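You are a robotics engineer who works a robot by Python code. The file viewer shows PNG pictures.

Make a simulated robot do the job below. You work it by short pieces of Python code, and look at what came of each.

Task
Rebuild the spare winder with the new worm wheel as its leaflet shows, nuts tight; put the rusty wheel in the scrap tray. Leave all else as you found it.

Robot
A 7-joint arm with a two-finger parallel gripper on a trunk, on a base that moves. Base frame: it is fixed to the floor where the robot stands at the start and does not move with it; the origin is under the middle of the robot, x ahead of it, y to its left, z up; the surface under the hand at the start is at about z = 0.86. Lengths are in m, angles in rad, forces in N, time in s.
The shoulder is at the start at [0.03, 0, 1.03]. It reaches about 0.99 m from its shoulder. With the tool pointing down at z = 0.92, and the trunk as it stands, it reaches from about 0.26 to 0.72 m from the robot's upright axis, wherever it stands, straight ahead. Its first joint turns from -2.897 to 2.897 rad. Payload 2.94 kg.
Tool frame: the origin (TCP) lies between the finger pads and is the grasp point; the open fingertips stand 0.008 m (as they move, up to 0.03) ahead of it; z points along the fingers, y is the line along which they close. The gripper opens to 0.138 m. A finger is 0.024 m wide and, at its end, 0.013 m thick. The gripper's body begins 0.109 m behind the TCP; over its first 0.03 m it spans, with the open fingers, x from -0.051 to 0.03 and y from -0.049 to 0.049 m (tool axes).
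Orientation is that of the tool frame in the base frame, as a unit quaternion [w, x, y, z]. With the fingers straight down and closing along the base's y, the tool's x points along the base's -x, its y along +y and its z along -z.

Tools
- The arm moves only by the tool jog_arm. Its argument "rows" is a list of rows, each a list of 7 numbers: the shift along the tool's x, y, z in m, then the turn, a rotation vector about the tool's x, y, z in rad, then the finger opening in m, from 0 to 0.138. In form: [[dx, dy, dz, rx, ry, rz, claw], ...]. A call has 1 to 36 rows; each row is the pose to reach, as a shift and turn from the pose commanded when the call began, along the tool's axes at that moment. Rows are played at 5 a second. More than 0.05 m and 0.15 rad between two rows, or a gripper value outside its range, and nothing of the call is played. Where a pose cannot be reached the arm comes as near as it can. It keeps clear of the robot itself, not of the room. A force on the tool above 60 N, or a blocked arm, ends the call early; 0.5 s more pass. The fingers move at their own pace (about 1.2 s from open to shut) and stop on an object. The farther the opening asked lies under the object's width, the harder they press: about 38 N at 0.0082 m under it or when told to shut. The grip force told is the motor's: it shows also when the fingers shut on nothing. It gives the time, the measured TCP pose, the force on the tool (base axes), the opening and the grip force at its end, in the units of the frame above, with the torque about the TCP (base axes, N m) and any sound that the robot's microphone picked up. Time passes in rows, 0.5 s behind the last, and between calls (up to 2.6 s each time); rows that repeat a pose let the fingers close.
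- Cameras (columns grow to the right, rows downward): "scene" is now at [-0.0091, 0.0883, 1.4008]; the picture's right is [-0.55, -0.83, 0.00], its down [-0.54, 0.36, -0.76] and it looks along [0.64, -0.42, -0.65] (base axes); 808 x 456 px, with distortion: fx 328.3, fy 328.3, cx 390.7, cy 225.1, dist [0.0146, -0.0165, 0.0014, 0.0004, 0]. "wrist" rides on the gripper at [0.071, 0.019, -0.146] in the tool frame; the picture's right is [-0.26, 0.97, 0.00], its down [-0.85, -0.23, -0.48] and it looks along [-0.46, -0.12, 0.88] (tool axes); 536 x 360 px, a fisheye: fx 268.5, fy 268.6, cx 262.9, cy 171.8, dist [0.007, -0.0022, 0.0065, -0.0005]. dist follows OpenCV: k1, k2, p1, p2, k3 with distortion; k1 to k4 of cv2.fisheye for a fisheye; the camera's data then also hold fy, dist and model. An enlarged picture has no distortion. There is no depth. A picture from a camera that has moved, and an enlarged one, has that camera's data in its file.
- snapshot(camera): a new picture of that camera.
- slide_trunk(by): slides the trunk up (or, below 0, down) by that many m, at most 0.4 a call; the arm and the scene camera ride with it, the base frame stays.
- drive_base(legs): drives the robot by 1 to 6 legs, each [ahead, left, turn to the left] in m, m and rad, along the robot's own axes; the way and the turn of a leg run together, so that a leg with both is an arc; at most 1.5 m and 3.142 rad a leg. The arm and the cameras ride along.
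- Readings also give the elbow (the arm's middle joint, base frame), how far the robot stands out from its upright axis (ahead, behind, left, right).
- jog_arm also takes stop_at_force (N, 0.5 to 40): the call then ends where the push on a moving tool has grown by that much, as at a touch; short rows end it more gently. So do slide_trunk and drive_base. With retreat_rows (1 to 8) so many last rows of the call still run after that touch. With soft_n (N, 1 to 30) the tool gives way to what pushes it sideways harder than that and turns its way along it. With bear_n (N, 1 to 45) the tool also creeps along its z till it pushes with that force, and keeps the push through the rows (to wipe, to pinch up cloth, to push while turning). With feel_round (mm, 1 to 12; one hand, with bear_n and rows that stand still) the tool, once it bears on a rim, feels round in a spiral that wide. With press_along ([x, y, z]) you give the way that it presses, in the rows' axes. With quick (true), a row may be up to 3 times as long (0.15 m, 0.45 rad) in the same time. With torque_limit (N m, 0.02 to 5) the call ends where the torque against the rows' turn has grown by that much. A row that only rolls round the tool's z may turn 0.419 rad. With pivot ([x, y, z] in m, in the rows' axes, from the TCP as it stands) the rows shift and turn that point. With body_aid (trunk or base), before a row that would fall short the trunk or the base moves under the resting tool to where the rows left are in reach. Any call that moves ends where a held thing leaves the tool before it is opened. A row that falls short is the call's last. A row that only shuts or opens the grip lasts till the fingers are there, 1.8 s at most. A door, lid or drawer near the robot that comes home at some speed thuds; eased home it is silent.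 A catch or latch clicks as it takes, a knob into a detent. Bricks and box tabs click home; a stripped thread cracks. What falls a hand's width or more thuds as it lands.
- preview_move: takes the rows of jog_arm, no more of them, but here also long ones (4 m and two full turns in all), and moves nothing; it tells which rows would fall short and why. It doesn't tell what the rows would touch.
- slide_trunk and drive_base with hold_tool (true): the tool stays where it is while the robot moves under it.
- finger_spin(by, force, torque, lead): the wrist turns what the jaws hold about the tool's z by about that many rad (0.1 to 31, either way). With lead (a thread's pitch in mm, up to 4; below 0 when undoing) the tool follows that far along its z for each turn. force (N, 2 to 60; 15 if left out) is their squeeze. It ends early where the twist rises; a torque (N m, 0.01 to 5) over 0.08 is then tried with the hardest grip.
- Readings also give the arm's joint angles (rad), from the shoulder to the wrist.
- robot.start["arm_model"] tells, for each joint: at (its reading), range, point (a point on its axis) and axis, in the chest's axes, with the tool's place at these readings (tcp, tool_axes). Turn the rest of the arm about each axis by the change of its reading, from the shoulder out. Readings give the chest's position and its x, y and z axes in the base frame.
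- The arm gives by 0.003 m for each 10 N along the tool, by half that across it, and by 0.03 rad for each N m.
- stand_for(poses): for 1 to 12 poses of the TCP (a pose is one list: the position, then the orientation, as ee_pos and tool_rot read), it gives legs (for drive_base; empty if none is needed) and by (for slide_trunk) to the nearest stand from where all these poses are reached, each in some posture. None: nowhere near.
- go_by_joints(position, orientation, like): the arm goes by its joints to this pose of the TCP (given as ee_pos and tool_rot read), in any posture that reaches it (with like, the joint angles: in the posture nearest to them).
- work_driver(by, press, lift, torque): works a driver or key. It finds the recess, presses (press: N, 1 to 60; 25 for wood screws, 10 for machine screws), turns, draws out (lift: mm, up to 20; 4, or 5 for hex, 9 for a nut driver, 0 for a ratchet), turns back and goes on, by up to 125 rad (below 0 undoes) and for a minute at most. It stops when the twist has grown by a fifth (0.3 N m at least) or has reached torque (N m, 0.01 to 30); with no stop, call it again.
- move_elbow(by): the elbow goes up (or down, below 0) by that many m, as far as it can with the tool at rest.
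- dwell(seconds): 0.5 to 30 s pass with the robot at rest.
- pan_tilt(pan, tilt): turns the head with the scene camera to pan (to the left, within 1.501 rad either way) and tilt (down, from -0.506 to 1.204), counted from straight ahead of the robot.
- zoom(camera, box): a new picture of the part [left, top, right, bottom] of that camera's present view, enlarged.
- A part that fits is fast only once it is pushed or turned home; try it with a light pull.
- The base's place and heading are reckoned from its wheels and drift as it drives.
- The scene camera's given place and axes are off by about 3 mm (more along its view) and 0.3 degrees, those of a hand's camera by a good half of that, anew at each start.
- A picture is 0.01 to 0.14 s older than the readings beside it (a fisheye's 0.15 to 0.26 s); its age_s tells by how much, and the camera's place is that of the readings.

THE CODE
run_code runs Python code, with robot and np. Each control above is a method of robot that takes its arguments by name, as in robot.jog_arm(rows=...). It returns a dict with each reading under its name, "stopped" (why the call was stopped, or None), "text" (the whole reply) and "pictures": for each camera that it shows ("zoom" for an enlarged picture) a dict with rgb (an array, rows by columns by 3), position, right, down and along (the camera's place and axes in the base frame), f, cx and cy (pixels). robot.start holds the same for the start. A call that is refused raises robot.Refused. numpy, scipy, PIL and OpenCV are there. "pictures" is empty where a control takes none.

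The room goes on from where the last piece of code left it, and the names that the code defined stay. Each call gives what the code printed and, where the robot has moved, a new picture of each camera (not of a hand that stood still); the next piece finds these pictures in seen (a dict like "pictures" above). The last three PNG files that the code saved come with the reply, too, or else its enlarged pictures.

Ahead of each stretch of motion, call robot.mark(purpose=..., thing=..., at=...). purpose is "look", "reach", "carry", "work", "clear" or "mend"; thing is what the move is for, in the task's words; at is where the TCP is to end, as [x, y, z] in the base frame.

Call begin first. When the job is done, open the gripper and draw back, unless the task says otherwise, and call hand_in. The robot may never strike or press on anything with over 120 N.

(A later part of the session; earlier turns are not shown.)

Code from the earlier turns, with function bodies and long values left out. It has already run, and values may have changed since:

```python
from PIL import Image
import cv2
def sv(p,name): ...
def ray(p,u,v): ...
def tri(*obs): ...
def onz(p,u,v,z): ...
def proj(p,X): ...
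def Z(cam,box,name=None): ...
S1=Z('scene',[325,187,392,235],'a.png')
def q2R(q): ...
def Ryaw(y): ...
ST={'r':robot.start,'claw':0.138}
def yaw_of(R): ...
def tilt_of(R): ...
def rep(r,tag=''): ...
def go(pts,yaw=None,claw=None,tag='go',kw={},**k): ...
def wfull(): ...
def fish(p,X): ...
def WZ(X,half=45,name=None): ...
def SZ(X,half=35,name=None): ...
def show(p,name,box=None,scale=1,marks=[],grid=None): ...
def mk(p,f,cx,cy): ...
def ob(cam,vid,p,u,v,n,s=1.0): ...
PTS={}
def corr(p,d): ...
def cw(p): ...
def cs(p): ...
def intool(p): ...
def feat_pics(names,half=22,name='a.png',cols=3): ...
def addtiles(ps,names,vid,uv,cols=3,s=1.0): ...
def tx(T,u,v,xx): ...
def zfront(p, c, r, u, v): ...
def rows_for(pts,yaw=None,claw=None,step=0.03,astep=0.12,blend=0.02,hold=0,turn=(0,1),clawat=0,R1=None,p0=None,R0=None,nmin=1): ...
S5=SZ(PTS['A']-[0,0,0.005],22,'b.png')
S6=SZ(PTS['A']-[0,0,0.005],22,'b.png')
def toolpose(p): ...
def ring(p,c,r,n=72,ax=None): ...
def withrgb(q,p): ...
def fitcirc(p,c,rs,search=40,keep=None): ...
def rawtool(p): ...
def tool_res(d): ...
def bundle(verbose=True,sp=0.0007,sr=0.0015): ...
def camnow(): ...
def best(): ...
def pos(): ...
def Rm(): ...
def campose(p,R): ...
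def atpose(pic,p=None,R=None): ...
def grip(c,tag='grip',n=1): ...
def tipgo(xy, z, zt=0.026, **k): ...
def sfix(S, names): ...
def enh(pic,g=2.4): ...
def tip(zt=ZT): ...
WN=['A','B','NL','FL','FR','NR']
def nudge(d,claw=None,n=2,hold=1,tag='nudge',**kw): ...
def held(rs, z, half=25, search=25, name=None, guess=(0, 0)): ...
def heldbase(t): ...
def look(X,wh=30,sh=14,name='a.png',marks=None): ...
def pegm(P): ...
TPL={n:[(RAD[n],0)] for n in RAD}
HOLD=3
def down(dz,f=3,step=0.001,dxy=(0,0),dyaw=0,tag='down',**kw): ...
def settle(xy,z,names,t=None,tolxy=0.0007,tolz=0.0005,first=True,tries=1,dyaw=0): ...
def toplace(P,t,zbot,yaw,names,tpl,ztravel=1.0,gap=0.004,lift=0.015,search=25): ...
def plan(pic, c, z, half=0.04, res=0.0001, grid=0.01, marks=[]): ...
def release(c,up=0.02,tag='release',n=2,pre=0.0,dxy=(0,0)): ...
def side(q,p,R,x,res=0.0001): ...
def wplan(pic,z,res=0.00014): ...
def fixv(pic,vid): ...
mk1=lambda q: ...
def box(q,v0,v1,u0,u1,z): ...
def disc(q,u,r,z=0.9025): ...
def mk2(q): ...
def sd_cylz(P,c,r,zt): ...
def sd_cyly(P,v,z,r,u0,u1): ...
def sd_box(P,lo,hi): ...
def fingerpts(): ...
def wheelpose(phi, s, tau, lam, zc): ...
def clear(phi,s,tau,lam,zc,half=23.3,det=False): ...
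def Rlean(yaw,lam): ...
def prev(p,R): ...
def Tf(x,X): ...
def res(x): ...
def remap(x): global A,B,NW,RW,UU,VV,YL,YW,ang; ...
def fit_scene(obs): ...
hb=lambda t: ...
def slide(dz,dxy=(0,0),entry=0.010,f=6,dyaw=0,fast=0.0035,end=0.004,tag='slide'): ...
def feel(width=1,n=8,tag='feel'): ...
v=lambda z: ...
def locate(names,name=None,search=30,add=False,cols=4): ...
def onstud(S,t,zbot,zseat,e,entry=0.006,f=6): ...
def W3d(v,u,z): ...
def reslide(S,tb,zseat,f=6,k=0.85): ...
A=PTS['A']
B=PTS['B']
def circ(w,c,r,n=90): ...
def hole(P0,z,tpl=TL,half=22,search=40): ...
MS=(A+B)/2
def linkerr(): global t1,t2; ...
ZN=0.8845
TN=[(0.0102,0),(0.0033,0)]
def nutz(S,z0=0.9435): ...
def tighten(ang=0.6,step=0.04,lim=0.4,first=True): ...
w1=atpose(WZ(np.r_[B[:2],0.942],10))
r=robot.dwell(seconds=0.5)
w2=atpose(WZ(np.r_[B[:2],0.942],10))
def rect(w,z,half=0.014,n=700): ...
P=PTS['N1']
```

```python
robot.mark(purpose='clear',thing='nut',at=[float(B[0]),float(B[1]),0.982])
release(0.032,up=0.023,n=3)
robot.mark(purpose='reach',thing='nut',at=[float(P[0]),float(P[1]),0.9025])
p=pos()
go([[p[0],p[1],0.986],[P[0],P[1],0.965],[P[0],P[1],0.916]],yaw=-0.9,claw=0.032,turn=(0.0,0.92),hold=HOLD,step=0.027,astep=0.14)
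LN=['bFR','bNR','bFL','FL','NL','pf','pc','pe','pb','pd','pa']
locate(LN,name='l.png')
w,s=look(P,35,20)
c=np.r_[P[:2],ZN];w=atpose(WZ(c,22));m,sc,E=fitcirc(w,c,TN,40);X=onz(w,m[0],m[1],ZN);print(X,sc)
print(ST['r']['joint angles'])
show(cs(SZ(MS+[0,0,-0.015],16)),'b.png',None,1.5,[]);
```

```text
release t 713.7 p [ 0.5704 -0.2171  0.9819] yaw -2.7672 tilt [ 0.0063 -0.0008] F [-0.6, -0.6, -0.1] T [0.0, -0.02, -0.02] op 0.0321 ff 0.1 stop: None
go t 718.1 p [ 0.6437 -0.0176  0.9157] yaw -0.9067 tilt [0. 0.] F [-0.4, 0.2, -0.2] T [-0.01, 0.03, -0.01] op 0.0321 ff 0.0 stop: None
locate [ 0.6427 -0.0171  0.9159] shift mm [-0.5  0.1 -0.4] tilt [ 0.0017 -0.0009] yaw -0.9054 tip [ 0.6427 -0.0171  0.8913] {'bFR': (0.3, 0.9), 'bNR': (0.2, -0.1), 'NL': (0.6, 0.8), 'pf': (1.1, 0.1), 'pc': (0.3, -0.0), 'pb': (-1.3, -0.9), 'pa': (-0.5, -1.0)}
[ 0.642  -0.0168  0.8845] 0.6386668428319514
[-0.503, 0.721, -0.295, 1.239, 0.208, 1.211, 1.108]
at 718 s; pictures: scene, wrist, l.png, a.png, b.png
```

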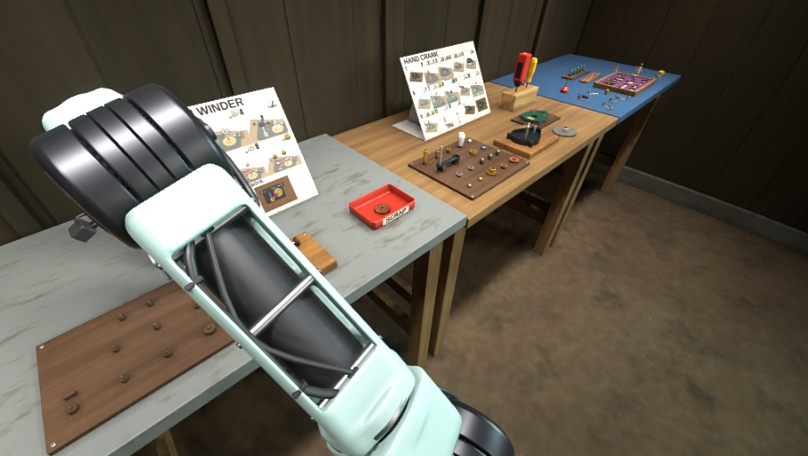

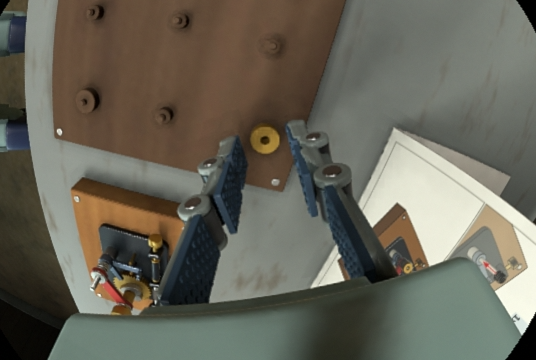

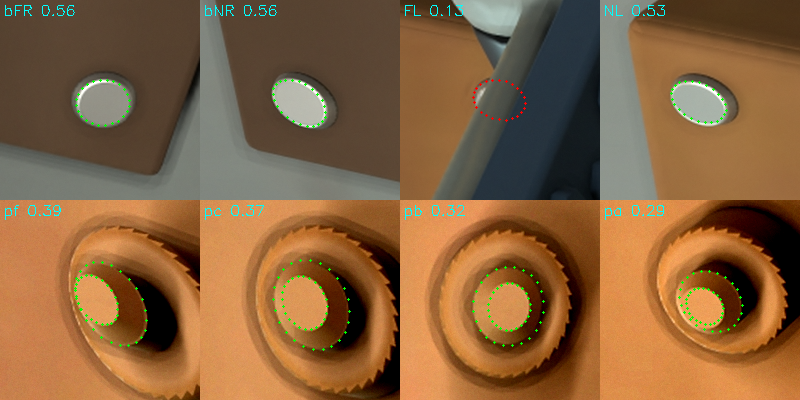

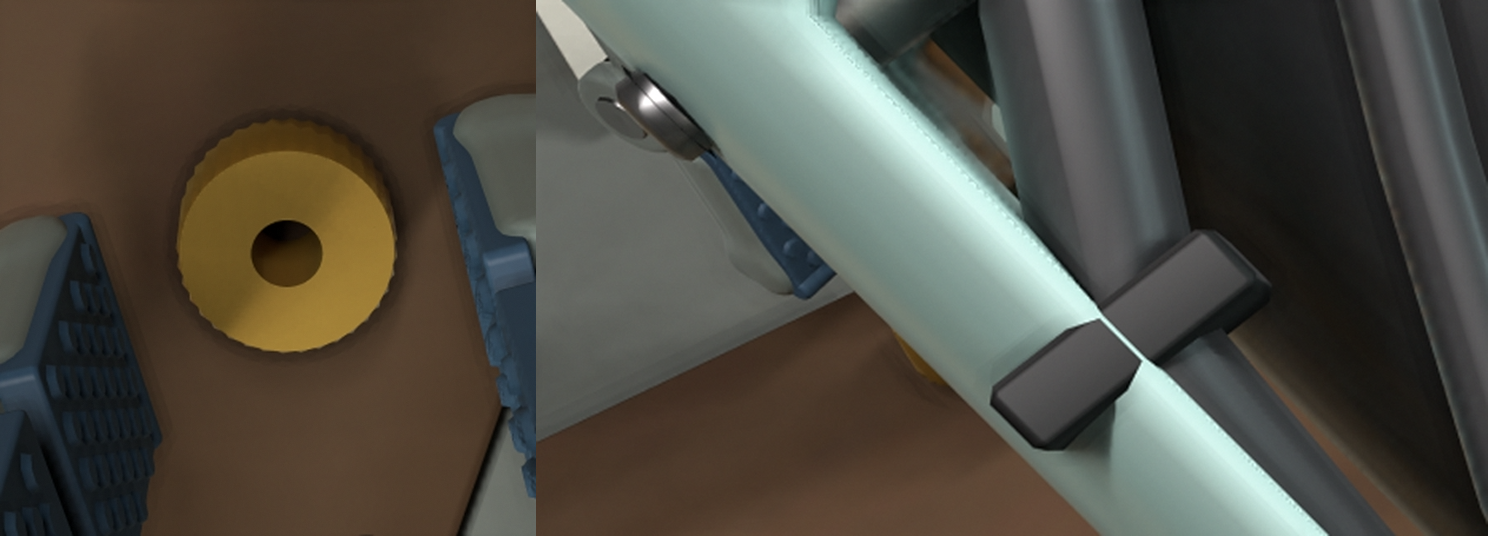

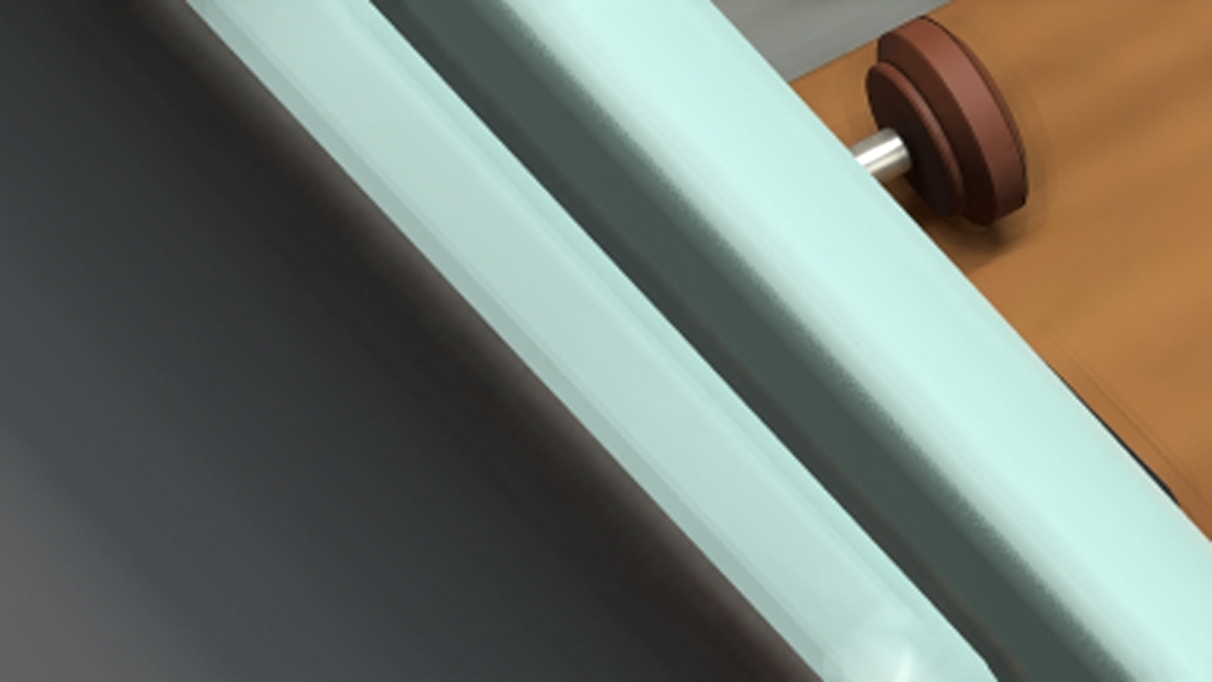

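```python
e=settle(X,0.9025,LN,t=np.array([0,0,0.018]),tolz=0.001,tolxy=0.0006)
grip(0.013,n=3)
locate(LN);zt=pos()[2]-ZN;t=held(TN,zt,name='h.png');zb=zt+0.012
```

```text
settle t 719.4 p [ 0.6426 -0.0166  0.9032] yaw -0.9067 tilt [0. 0.] F [-0.2, -0.4, -0.3] T [-0.01, 0.03, -0.01] op 0.0321 ff 0.1 stop: None
locate [ 0.643  -0.0171  0.9037] shift mm [ 0.3 -0.4  0.8] tilt [0.0012 0.0001] yaw -0.9055 tip [ 0.643  -0.0171  0.8791] {'bFR': (0.6, 1.6), 'bNR': (0.2, -0.0), 'NL': (0.2, 0.8), 'pf': (1.3, 0.1), 'pc': (0.4, -0.2), 'pb': (-1.2, -0.9), 'pa': (-0.6, -1.0)}
settle t 720.5 p [ 0.6417 -0.0167  0.9032] yaw -0.9067 tilt [0. 0.] F [0.3, -0.1, 0.0] T [0.03, -0.02, 0.02] op 0.0321 ff 0.0 stop: None
locate [ 0.6416 -0.0163  0.9026] shift mm [-0.2  0.2  0.1] tilt [0.0016 0.0004] yaw -0.9057 tip [ 0.6416 -0.0163  0.878 ] {'bFR': (0.5, 1.2), 'bNR': (0.4, -0.4), 'NL': (0.2, 1.0), 'pf': (1.3, 0.1), 'pc': (0.3, -0.2), 'pb': (-1.2, -0.9), 'pa': (-0.7, -1.0)}
left mm [ 0.4361 -0.5731 -0.1316]
grip t 721.7 p [ 0.6413 -0.0171  0.903 ] yaw -0.9067 tilt [0. 0.] F [-0.6, 0.7, 0.5] T [-0.02, 0.05, 0.0] op 0.0209 ff 29.7 stop: None
locate [ 0.6413 -0.0167  0.9026] shift mm [-0.1  0.2  0.1] tilt [0.0016 0.0004] yaw -0.9056 tip [ 0.6413 -0.0167  0.878 ] {'bFR': (0.3, 1.2), 'bNR': (0.3, -0.6), 'FL': (0.6, 0.4), 'NL': (0.1, 0.8), 'pf': (1.3, 0.0), 'pc': (0.3, -0.2), 'pb': (-1.4, -0.9), 'pa': (-0.6, -1.1)}
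held [-0.3313 -0.1525 18.0708] score 0.59 base [ 0.6414 -0.0171  0.8845]
at 722 s; pictures: scene, wrist, h.png
```

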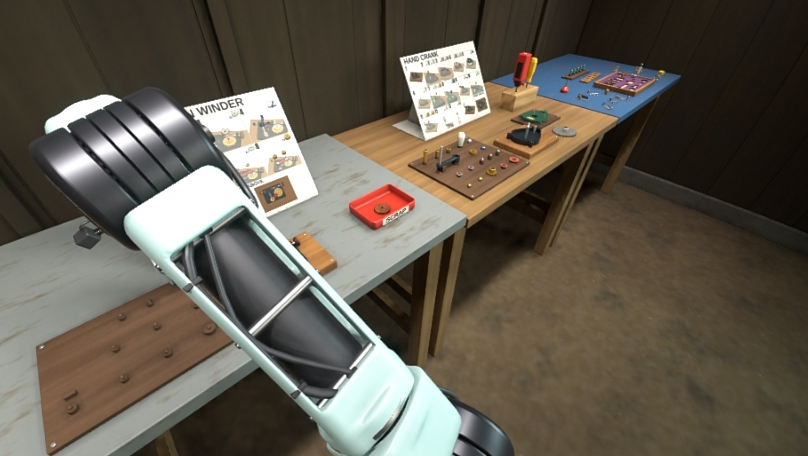

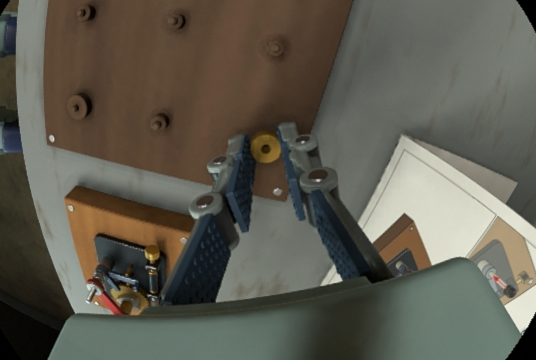

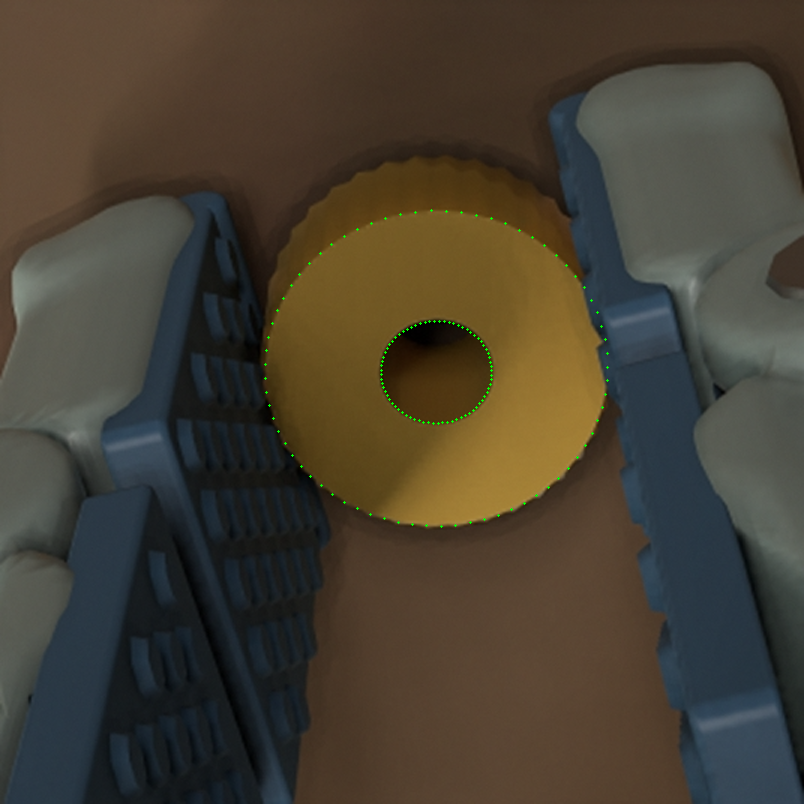

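```python
robot.mark(purpose='carry',thing='nut',at=[float(A[0]),float(A[1]),0.966])
yw=1.3;p=pos();tb=np.r_[t[:2],zb];off=Ryaw(yw)@tb
go([[p[0],p[1],1.0],[A[0]-off[0],A[1]-off[1],1.0],[A[0]-off[0],A[1]-off[1],A[2]+0.006+zb]],yaw=yw,turn=(0.05,0.9),hold=HOLD,step=0.027,astep=0.14)
locate(WN,name='l.png');t=held(TN,zt,guess=t[:2]);tb=np.r_[t[:2],zb];e=A-heldbase(tb);print(e*1000)
w,s=look(A+np.array([0,0,0.003]),26,14)
print(ST['r']['joint angles'])
```

```text
go t 727.4 p [ 0.5449 -0.177   0.9792] yaw 1.2942 tilt [-0.0016 -0.0012] F [0.7, -0.2, 0.6] T [-0.02, 0.0, -0.02] op 0.0209 ff 29.8 stop: None
locate [ 0.5443 -0.1781  0.9797] shift mm [-0.2 -0.   0.2] tilt [-0.0013 -0.0014] yaw 1.2966 tip [ 0.5442 -0.1781  0.9551] {'B': (-0.0, 0.1), 'NL': (0.3, -0.4), 'FR': (-0.4, 0.4)}
held [-0.3489 -0.1432 18.0707] score 0.44 base [ 0.5445 -0.1778  0.9617]
[-0.0497 -0.6148 -4.4866]
[-0.021, 0.291, 0.061, 1.707, -0.021, 1.147, -1.213]
at 727 s; pictures: scene, wrist, l.png, a.png
```

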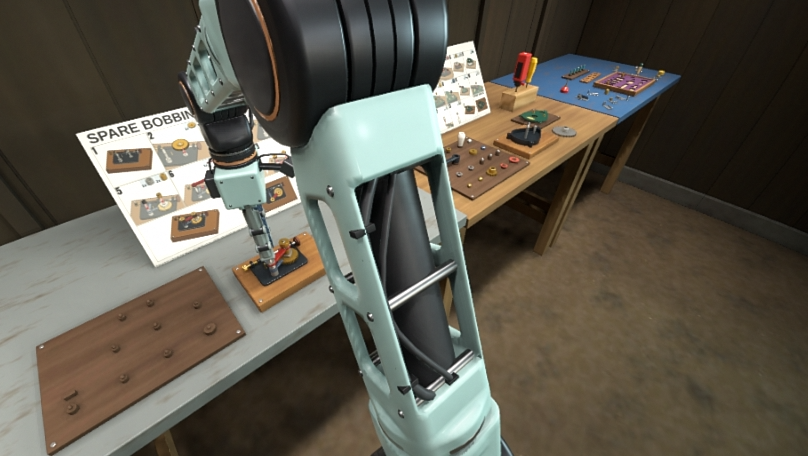

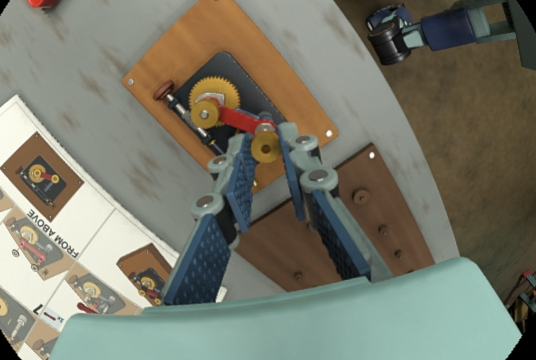

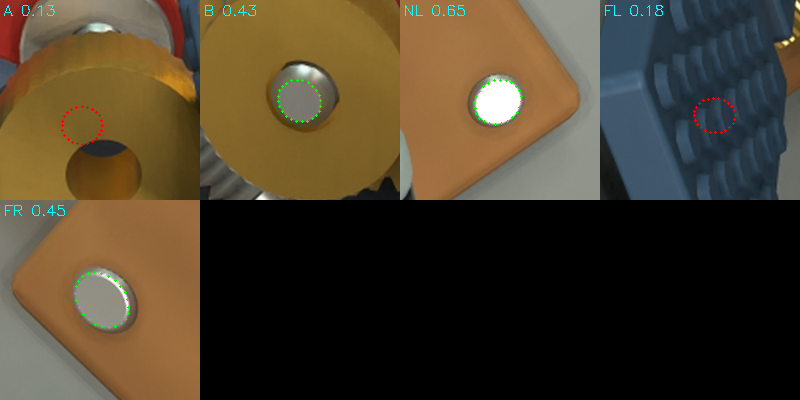

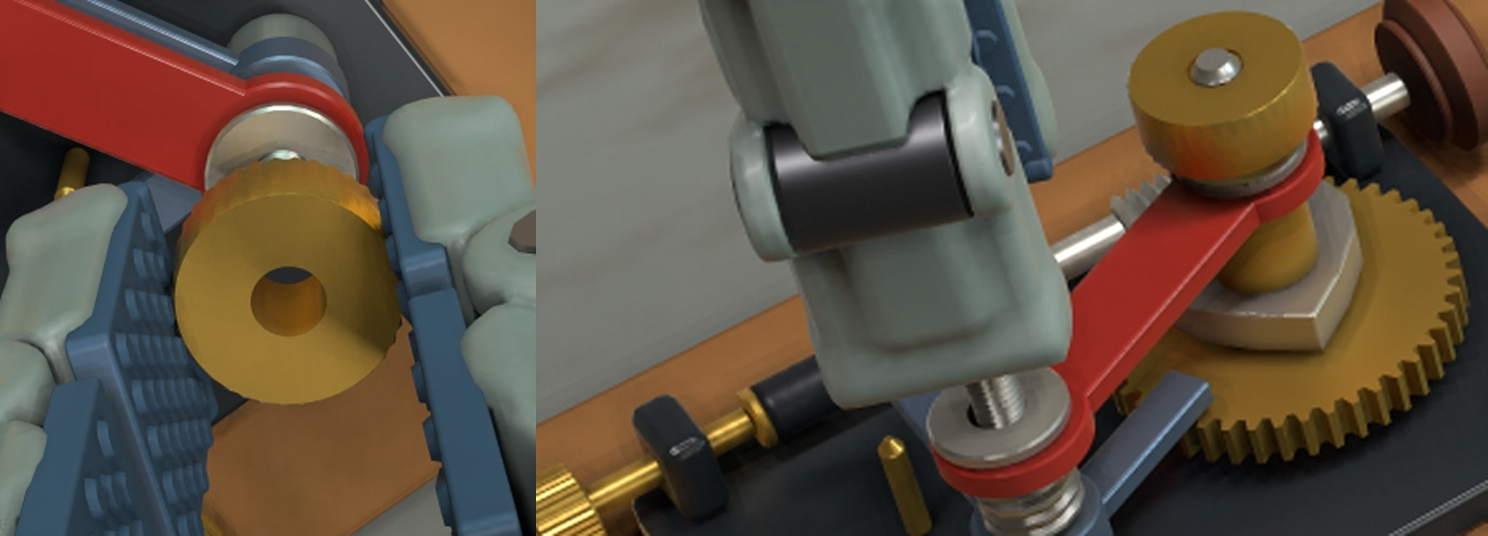

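```python
r=down(heldbase(tb)[2]-0.933,f=3,step=0.0012,dxy=e[:2]*0.6)
locate(WN);t=held(TN,zt,guess=t[:2],search=20);tb=np.r_[t[:2],zb];h=heldbase(tb);print('bottom',h,(h-A)*1000)
nutz(A,0.948)
w,s=look(A+np.array([0,0,-0.003]),26,14)
```

```text
down t 731.0 p [ 0.5443 -0.1781  0.965 ] yaw 1.2942 tilt [-0.0016 -0.0012] F [1.5, 1.7, -0.4] T [0.03, 0.01, 0.02] op 0.0209 ff 29.9 stop: None
locate [ 0.5444 -0.1784  0.9645] shift mm [ 0.2  0.5 -0.2] tilt [-0.0011 -0.0015] yaw 1.2960 tip [ 0.5444 -0.1784  0.9399] {'A': (0.3, -0.1), 'B': (0.1, 0.5), 'NL': (-0.6, -0.2), 'FR': (-0.1, -0.0)}
held [-0.1611 -0.0935 18.0711] score 0.49 base [ 0.5445 -0.1783  0.9464]
bottom [ 0.5445 -0.1783  0.9344] [  0.1021   0.1644 -10.7569]
stud [ 0.0306 -0.0013  0.    ] 0.6462171770566236 nut top z 0.94685 miss mm 0.016142676333465077 0.5035390698949407
at 731 s; pictures: scene, wrist, n.png, a.png
```

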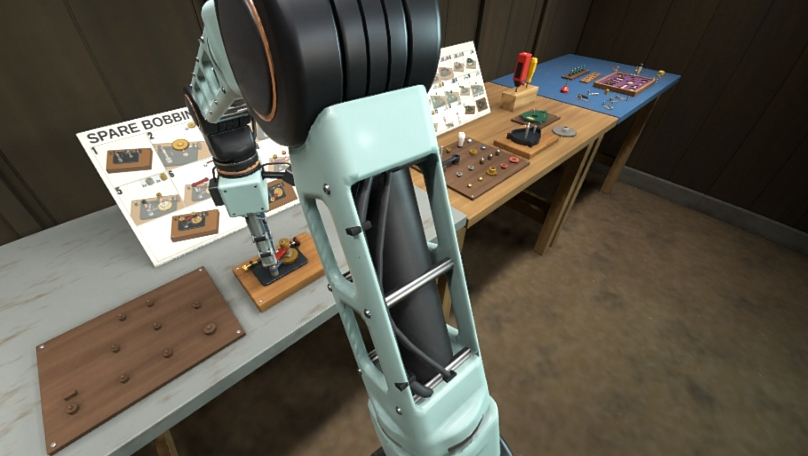

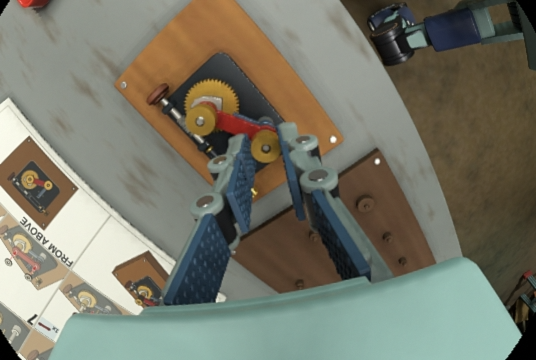

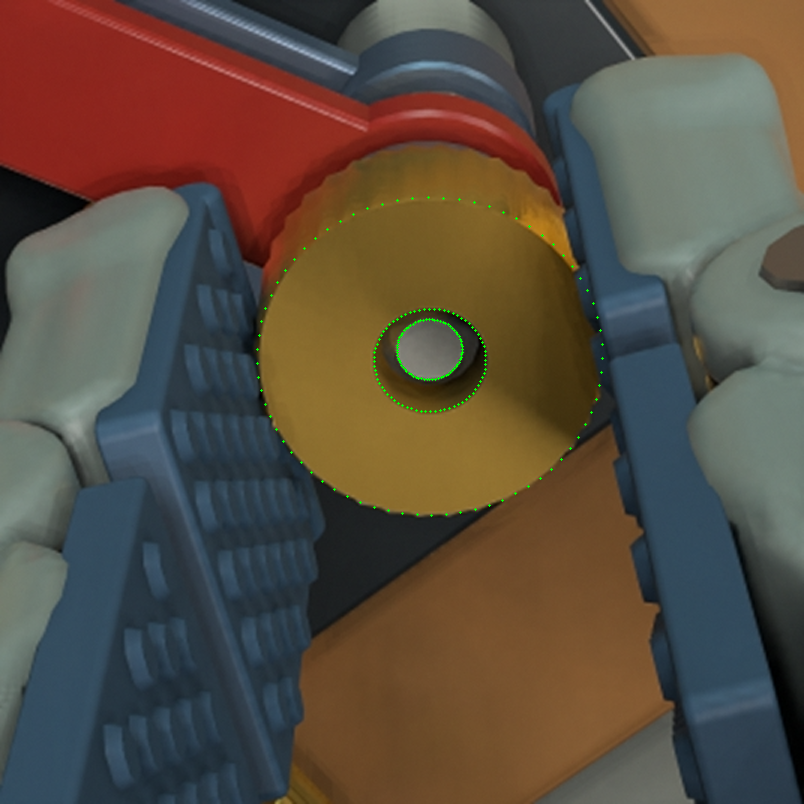

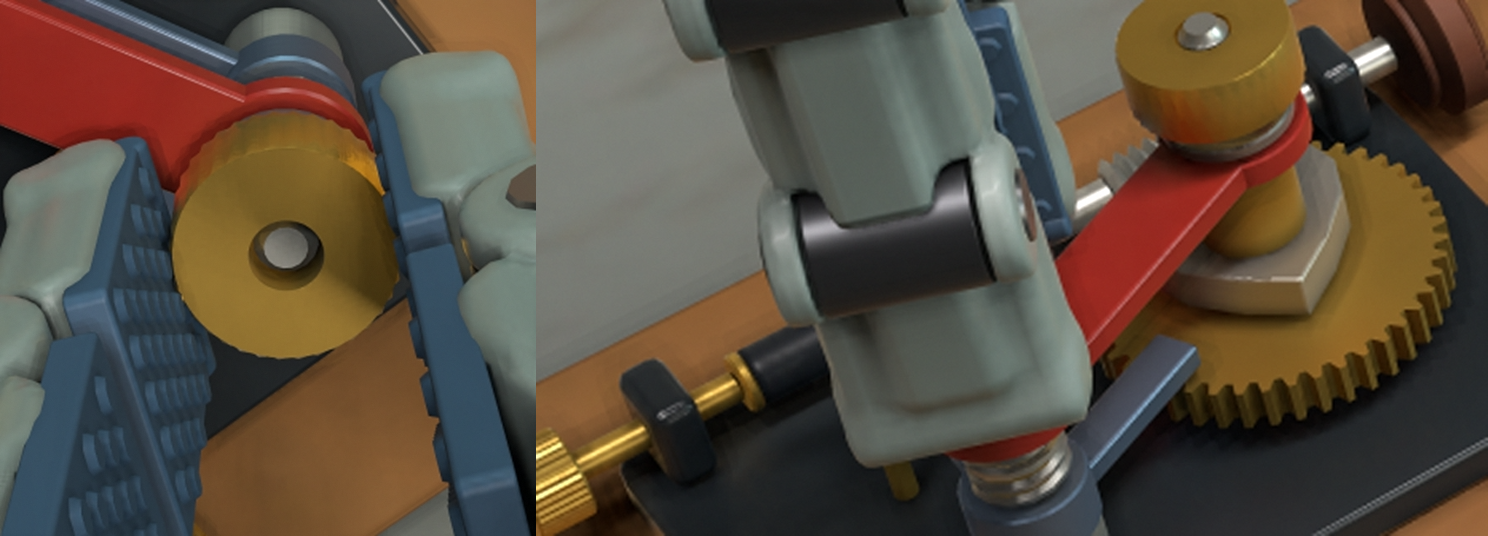

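```python
def ispic(x): return isinstance(x,dict) and 'rgb' in x
found=[]
for k,v in list(globals().items()):
    if ispic(v): found.append((k,v))
    elif isinstance(v,(list,tuple)):
        for i,u in enumerate(v[:400]):
            if ispic(u): found.append((f'{k}[{i}]',u))
            elif isinstance(u,(list,tuple)):
                for j,x in enumerate(u[:20]):
                    if ispic(x): found.append((f'{k}[{i}][{j}]',x))
    elif isinstance(v,dict) and k not in('__builtins__',):
        for kk,u in list(v.items())[:400]:
            if ispic(u): found.append((f'{k}[{kk!r}]',u))
print(len(found))
for k,v in found[:150]: print(k,v['rgb'].shape,np.round(v['position'],3),round(v['f']))
import os;print(sorted(os.listdir('.')))
```

```text
260
seen['scene'] (456, 808, 3) [ 0.039 -0.121  1.402] 328
seen['wrist'] (360, 536, 3) [ 0.507 -0.243  1.11 ] 268
S1 (455, 808, 3) [-0.009  0.088  1.401] 3110
W1 (536, 536, 3) [ 0.345 -0.16   1.263] 1649
W2 (536, 536, 3) [ 0.345 -0.16   1.263] 1401
S2 (455, 808, 3) [-0.009  0.088  1.401] 2300
S3 (455, 808, 3) [-0.009  0.088  1.401] 1762
W3 (536, 536, 3) [ 0.345 -0.16   1.263] 648
L (455, 808, 3) [-0.009  0.088  1.401] 933
La (455, 808, 3) [-0.009  0.088  1.401] 2300
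Lb (455, 808, 3) [-0.009  0.088  1.401] 2300
Lc (455, 808, 3) [-0.009  0.088  1.401] 2300
w (536, 536, 3) [ 0.51  -0.241  1.111] 2000
W4 (536, 536, 3) [ 0.522 -0.111  1.151] 1251
S4 (455, 808, 3) [-0.009  0.088  1.401] 2137
ST1 (455, 808, 3) [-0.009  0.088  1.401] 3116
Wa (536, 536, 3) [ 0.522 -0.111  1.151] 2000
Wb (536, 536, 3) [ 0.522 -0.111  1.151] 2000
Wf (536, 536, 3) [ 0.522 -0.111  1.151] 1060
WS[0] (536, 536, 3) [ 0.522 -0.111  1.151] 2000
WS[1] (536, 536, 3) [ 0.522 -0.111  1.151] 2000
WS[2] (536, 536, 3) [ 0.522 -0.111  1.151] 2000
WS[3] (536, 536, 3) [ 0.522 -0.111  1.151] 2000
T (536, 536, 3) [ 0.07   0.017 -0.146] 1547
P2[0] (536, 536, 3) [ 0.603 -0.138  1.113] 2000
P2[1] (536, 536, 3) [ 0.603 -0.138  1.113] 2000
P2[2] (536, 536, 3) [ 0.603 -0.138  1.113] 2000
P2[3] (536, 536, 3) [ 0.603 -0.138  1.113] 2000
P2[4] (536, 536, 3) [ 0.603 -0.138  1.113] 2000
P2[5] (536, 536, 3) [ 0.603 -0.138  1.113] 2000
W5 (536, 536, 3) [ 0.603 -0.138  1.113] 1542
P3[0] (536, 536, 3) [ 0.603 -0.138  1.113] 1914
P3[1] (536, 536, 3) [ 0.603 -0.138  1.113] 2000
P3[2] (536, 536, 3) [ 0.603 -0.138  1.113] 1815
F1 (536, 536, 3) [ 0.603 -0.138  1.113] 2000
F2 (536, 536, 3) [ 0.603 -0.138  1.113] 2000
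Wf2 (536, 536, 3) [ 0.603 -0.138  1.113] 1060
Sc (455, 808, 3) [-0.011  0.085  1.404] 3110
W6 (536, 536, 3) [ 0.6   -0.141  1.108] 1547
W7 (536, 536, 3) [ 0.49  -0.234  1.108] 1549
S5 (455, 808, 3) [-0.009  0.088  1.401] 3399
P4[0] (536, 536, 3) [ 0.49  -0.234  1.108] 2000
P4[1] (536, 536, 3) [ 0.49  -0.234  1.108] 2000
P4[2] (536, 536, 3) [ 0.49  -0.234  1.108] 2000
P4[3] (536, 536, 3) [ 0.49  -0.234  1.108] 2000
P4[4] (536, 536, 3) [ 0.49  -0.234  1.108] 1985
P4[5] (536, 536, 3) [ 0.49  -0.234  1.108] 2000
P4[6] (536, 536, 3) [ 0.49  -0.234  1.108] 2000
P4[7] (536, 536, 3) [ 0.49  -0.234  1.108] 2000
P4[8] (536, 536, 3) [ 0.49  -0.234  1.108] 1280
P5[0] (536, 536, 3) [ 0.49  -0.234  1.108] 2000
P5[1] (536, 536, 3) [ 0.49  -0.234  1.108] 2000
P5[2] (536, 536, 3) [ 0.49  -0.234  1.108] 2000
P5[3] (536, 536, 3) [ 0.49  -0.234  1.108] 2000
P5[4] (536, 536, 3) [ 0.49  -0.234  1.108] 1996
P5[5] (536, 536, 3) [ 0.49  -0.234  1.108] 2000
P5[6] (536, 536, 3) [ 0.49  -0.234  1.108] 1761
P5[7] (536, 536, 3) [ 0.49  -0.234  1.108] 1489
P5[8] (536, 536, 3) [ 0.49  -0.234  1.108] 1904
Sc5 (455, 808, 3) [-0.008  0.084  1.404] 3399
W8 (536, 536, 3) [ 0.613 -0.219  1.116] 1551
S6 (455, 808, 3) [-0.009  0.088  1.402] 3399
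P6[0] (536, 536, 3) [ 0.613 -0.219  1.116] 2000
P6[1] (536, 536, 3) [ 0.613 -0.219  1.116] 2000
P6[2] (536, 536, 3) [ 0.613 -0.219  1.116] 2000
P6[3] (536, 536, 3) [ 0.613 -0.219  1.116] 2000
P6[4] (536, 536, 3) [ 0.613 -0.219  1.116] 2000
P6[5] (536, 536, 3) [ 0.613 -0.219  1.116] 1772
P6[6] (536, 536, 3) [ 0.613 -0.219  1.116] 2000
P6[7] (536, 536, 3) [ 0.613 -0.219  1.116] 1613
P6[8] (536, 536, 3) [ 0.613 -0.219  1.116] 1783
P6[9] (536, 536, 3) [ 0.613 -0.219  1.116] 2000
P6[10] (536, 536, 3) [ 0.613 -0.219  1.116] 2000
P6[11] (536, 536, 3) [ 0.613 -0.219  1.116] 1747
P6[12] (536, 536, 3) [ 0.613 -0.219  1.116] 1228
P6[13] (536, 536, 3) [ 0.613 -0.219  1.116] 1797
P6[14] (536, 536, 3) [ 0.613 -0.219  1.116] 1797
P6[15] (536, 536, 3) [ 0.613 -0.219  1.116] 2000
W9 (536, 536, 3) [ 0.709 -0.058  1.051] 1551
S7 (455, 808, 3) [-0.009  0.088  1.402] 3399
P7[0] (536, 536, 3) [ 0.708 -0.057  1.05 ] 2000
P7[1] (536, 536, 3) [ 0.708 -0.057  1.05 ] 2000
P7[2] (536, 536, 3) [ 0.708 -0.057  1.05 ] 1777
P7[3] (536, 536, 3) [ 0.708 -0.057  1.05 ] 1128
P7[4] (536, 536, 3) [ 0.708 -0.057  1.05 ] 2000
P7[5] (536, 536, 3) [ 0.708 -0.057  1.05 ] 2000
Sc7 (455, 808, 3) [-0.008  0.084  1.405] 3399
W10 (536, 536, 3) [ 0.708 -0.057  1.05 ] 1547
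W11 (536, 536, 3) [ 0.504 -0.247  1.12 ] 1547
W12 (536, 536, 3) [ 0.619 -0.281  1.11 ] 1551
S8 (455, 808, 3) [-0.009  0.088  1.402] 3399
S9 (455, 808, 3) [-0.009  0.088  1.402] 3399
S10 (455, 808, 3) [-0.009  0.088  1.402] 3399
Wk (536, 536, 3) [ 0.669 -0.064  1.049] 980
PK['pb'] (536, 536, 3) [ 0.67  -0.064  1.049] 2000
PK['pd'] (536, 536, 3) [ 0.67  -0.064  1.049] 2000
PK['pc'] (536, 536, 3) [ 0.67  -0.064  1.049] 2000
PK['pf'] (536, 536, 3) [ 0.67  -0.064  1.049] 2000
W13 (536, 536, 3) [ 0.602 -0.292  1.099] 2000
S11 (455, 808, 3) [-0.009  0.088  1.402] 4748
W14 (536, 536, 3) [ 0.599 -0.291  1.104] 2000
S12 (455, 808, 3) [-0.009  0.088  1.402] 4748
s (455, 808, 3) [ 0.038 -0.123  1.406] 4748
S13 (455, 808, 3) [-0.009  0.088  1.402] 4748
REF['w'] (536, 536, 3) [ 0.573 -0.249  1.125] 1172
REF['s'] (455, 808, 3) [-0.01   0.086  1.406] 3738
Wc (536, 536, 3) [ 0.505 -0.215  1.099] 1030
q2 (455, 808, 3) [-0.01   0.085  1.406] 3399
q3 (536, 536, 3) [ 0.522 -0.114  1.151] 1251
Wt (536, 536, 3) [ 0.505 -0.258  1.127] 537
St (455, 808, 3) [-0.01   0.086  1.405] 3116
obs[0][1] (455, 808, 3) [ 0.038 -0.125  1.406] 4748
obs[1][1] (455, 808, 3) [ 0.038 -0.125  1.406] 4748
obs[2][1] (455, 808, 3) [ 0.038 -0.125  1.406] 4748
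obs[3][1] (455, 808, 3) [ 0.038 -0.125  1.406] 4748
obs[4][1] (455, 808, 3) [ 0.038 -0.125  1.406] 4748
obs[5][1] (455, 808, 3) [ 0.038 -0.125  1.406] 4748
obs[6][1] (455, 808, 3) [ 0.038 -0.125  1.406] 4748
obs[7][1] (455, 808, 3) [ 0.038 -0.125  1.406] 4748
Wt2 (536, 536, 3) [ 0.551 -0.467  1.158] 672
SOBS[0][1] (455, 808, 3) [ 0.038 -0.125  1.406] 4748
SOBS[1][1] (455, 808, 3) [ 0.038 -0.125  1.406] 4748
SOBS[2][1] (455, 808, 3) [ 0.038 -0.125  1.406] 4748
SOBS[3][1] (455, 808, 3) [ 0.038 -0.125  1.406] 4748
SOBS[4][1] (455, 808, 3) [ 0.038 -0.125  1.406] 4748
SOBS[5][1] (455, 808, 3) [ 0.038 -0.125  1.406] 4748
SOBS[6][1] (455, 808, 3) [ 0.038 -0.125  1.406] 4748
SOBS[7][1] (455, 808, 3) [ 0.038 -0.125  1.406] 4748
w1 (536, 536, 3) [ 0.638 -0.189  1.105] 2000
w2 (536, 536, 3) [ 0.643 -0.206  1.105] 2000
found[0][1] (456, 808, 3) [ 0.039 -0.121  1.402] 328
found[1][1] (360, 536, 3) [ 0.507 -0.243  1.11 ] 268
found[2][1] (455, 808, 3) [-0.009  0.088  1.401] 3110
found[3][1] (536, 536, 3) [ 0.345 -0.16   1.263] 1649
found[4][1] (536, 536, 3) [ 0.345 -0.16   1.263] 1401
found[5][1] (455, 808, 3) [-0.009  0.088  1.401] 2300
found[6][1] (455, 808, 3) [-0.009  0.088  1.401] 1762
found[7][1] (536, 536, 3) [ 0.345 -0.16   1.263] 648
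found[8][1] (455, 808, 3) [-0.009  0.088  1.401] 933
found[9][1] (455, 808, 3) [-0.009  0.088  1.401] 2300
found[10][1] (455, 808, 3) [-0.009  0.088  1.401] 2300
found[11][1] (455, 808, 3) [-0.009  0.088  1.401] 2300
found[12][1] (536, 536, 3) [ 0.51  -0.241  1.111] 2000
found[13][1] (536, 536, 3) [ 0.522 -0.111  1.151] 1251
found[14][1] (455, 808, 3) [-0.009  0.088  1.401] 2137
found[15][1] (455, 808, 3) [-0.009  0.088  1.401] 3116
found[16][1] (536, 536, 3) [ 0.522 -0.111  1.151] 2000
found[17][1] (536, 536, 3) [ 0.522 -0.111  1.151] 2000
found[18][1] (536, 536, 3) [ 0.522 -0.111  1.151] 1060
found[19][1] (536, 536, 3) [ 0.522 -0.111  1.151] 2000
['.link', '.mark', '.new', '.shown', 'a.png', 'b.png', 'c.png', 'f.png', 'h.png', 'l.png', 'loc.png', 'n.png', 'now.json', 'pics', 'printed.txt']
at 731 s; pictures: none, as the robot has not moved
```

```python
ims=[]
for k in ['Wa','Wb','W5','W12','W11']:
    im=globals()[k]['rgb'].copy();cv2.putText(im,k,(5,25),0,0.9,(0,255,0),2);ims.append(im)
ims.append(w2['rgb'])
Image.fromarray(np.vstack([np.hstack(ims[:3]),np.hstack(ims[3:])])).save('a.png')
snow=cs(SZ(B+[0,0,-0.008],10))
Image.fromarray(np.vstack([np.hstack([S1['rgb'],S5['rgb']]),np.hstack([S6['rgb'],snow['rgb']])])).save('b.png')
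```

```text
at 731 s; pictures: a.png, b.png
```

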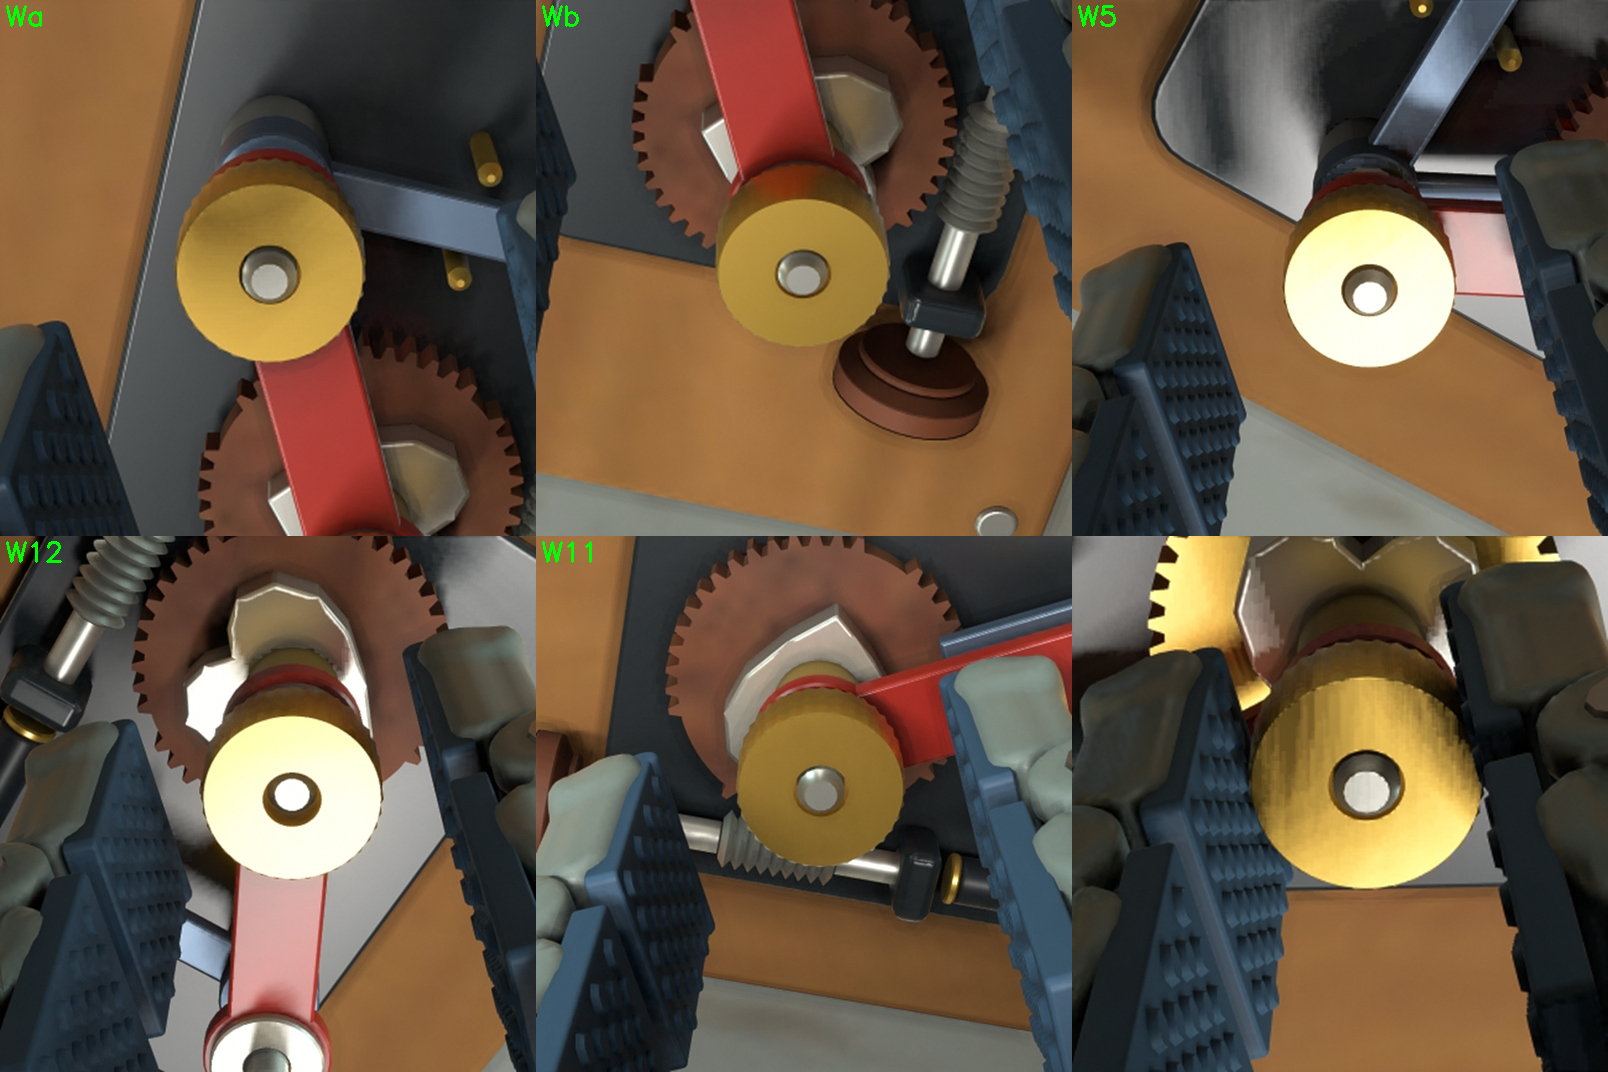

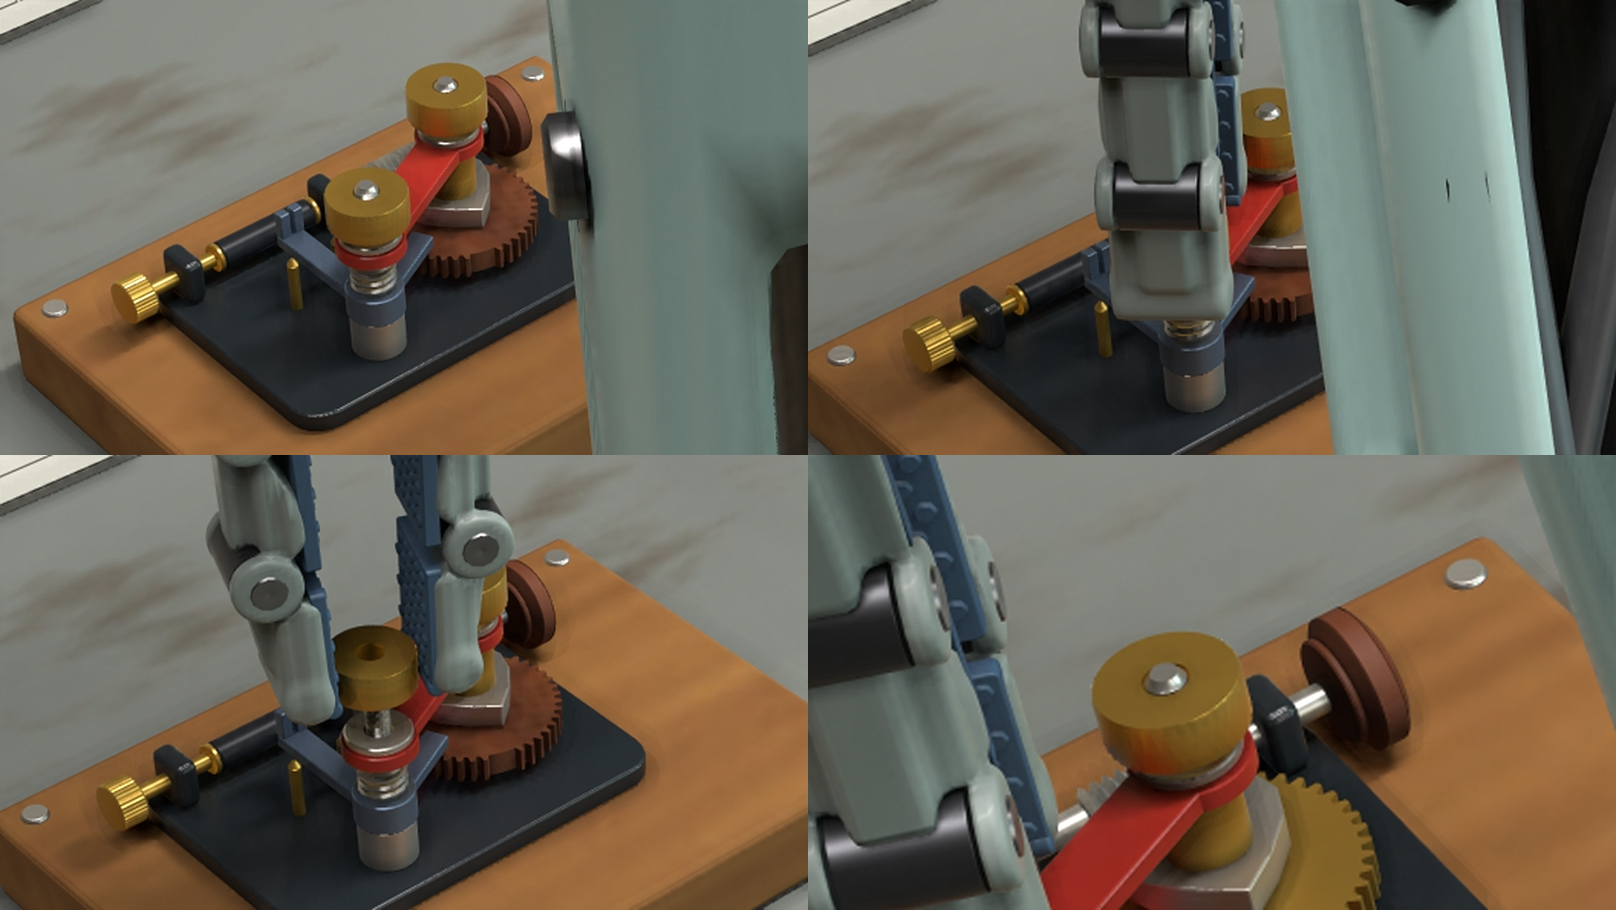

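```python
def standout(w,uv,zs0=0.9452):
    X0=onz(w,uv[0],uv[1],zs0)
    m,sc,E=fitcirc(w,X0,TPL['B'],12);XS=onz(w,m[0],m[1],zs0)
    c=np.r_[XS[:2],zs0-0.0015];m2,sc2,E2=fitcirc(w,c,TN,25)
    zs=np.linspace(zs0-0.006,zs0+0.006,481);ds=[np.linalg.norm((onz(w,m2[0],m2[1],z)-XS)[:2]) for z in zs];i=int(np.argmin(ds))
    im=w['rgb'].copy()
    for e in list(E)+list(E2): cv2.circle(im,(int(round(e[0])),int(round(e[1]))),1,(0,255,0),-1)
    return (zs0-zs[i])*1000,ds[i]*1000,sc,sc2,im
ims=[]
for k,uv in [('Wa',(268,279)),('Wb',(265,280)),('W5',(297,298)),('W12',(292,259)),('W11',(283,258)),('w2',(294,256))]:
    o=standout(globals()[k],uv);print(k,np.round(o[:4],2));ims.append(o[4])
Image.fromarray(np.vstack([np.hstack(ims[:3]),np.hstack(ims[3:])])).save('a.png')
```

```text
Wa [2.1  0.02 0.6  0.62]
Wb [1.48 0.01 0.58 0.55]
W5 [2.08 0.02 0.68 0.73]
W12 [-1.28  0.    0.79  0.73]
W11 [1.48 0.08 0.46 0.45]
w2 [1.38 0.03 0.71 0.67]
at 731 s; pictures: a.png
```

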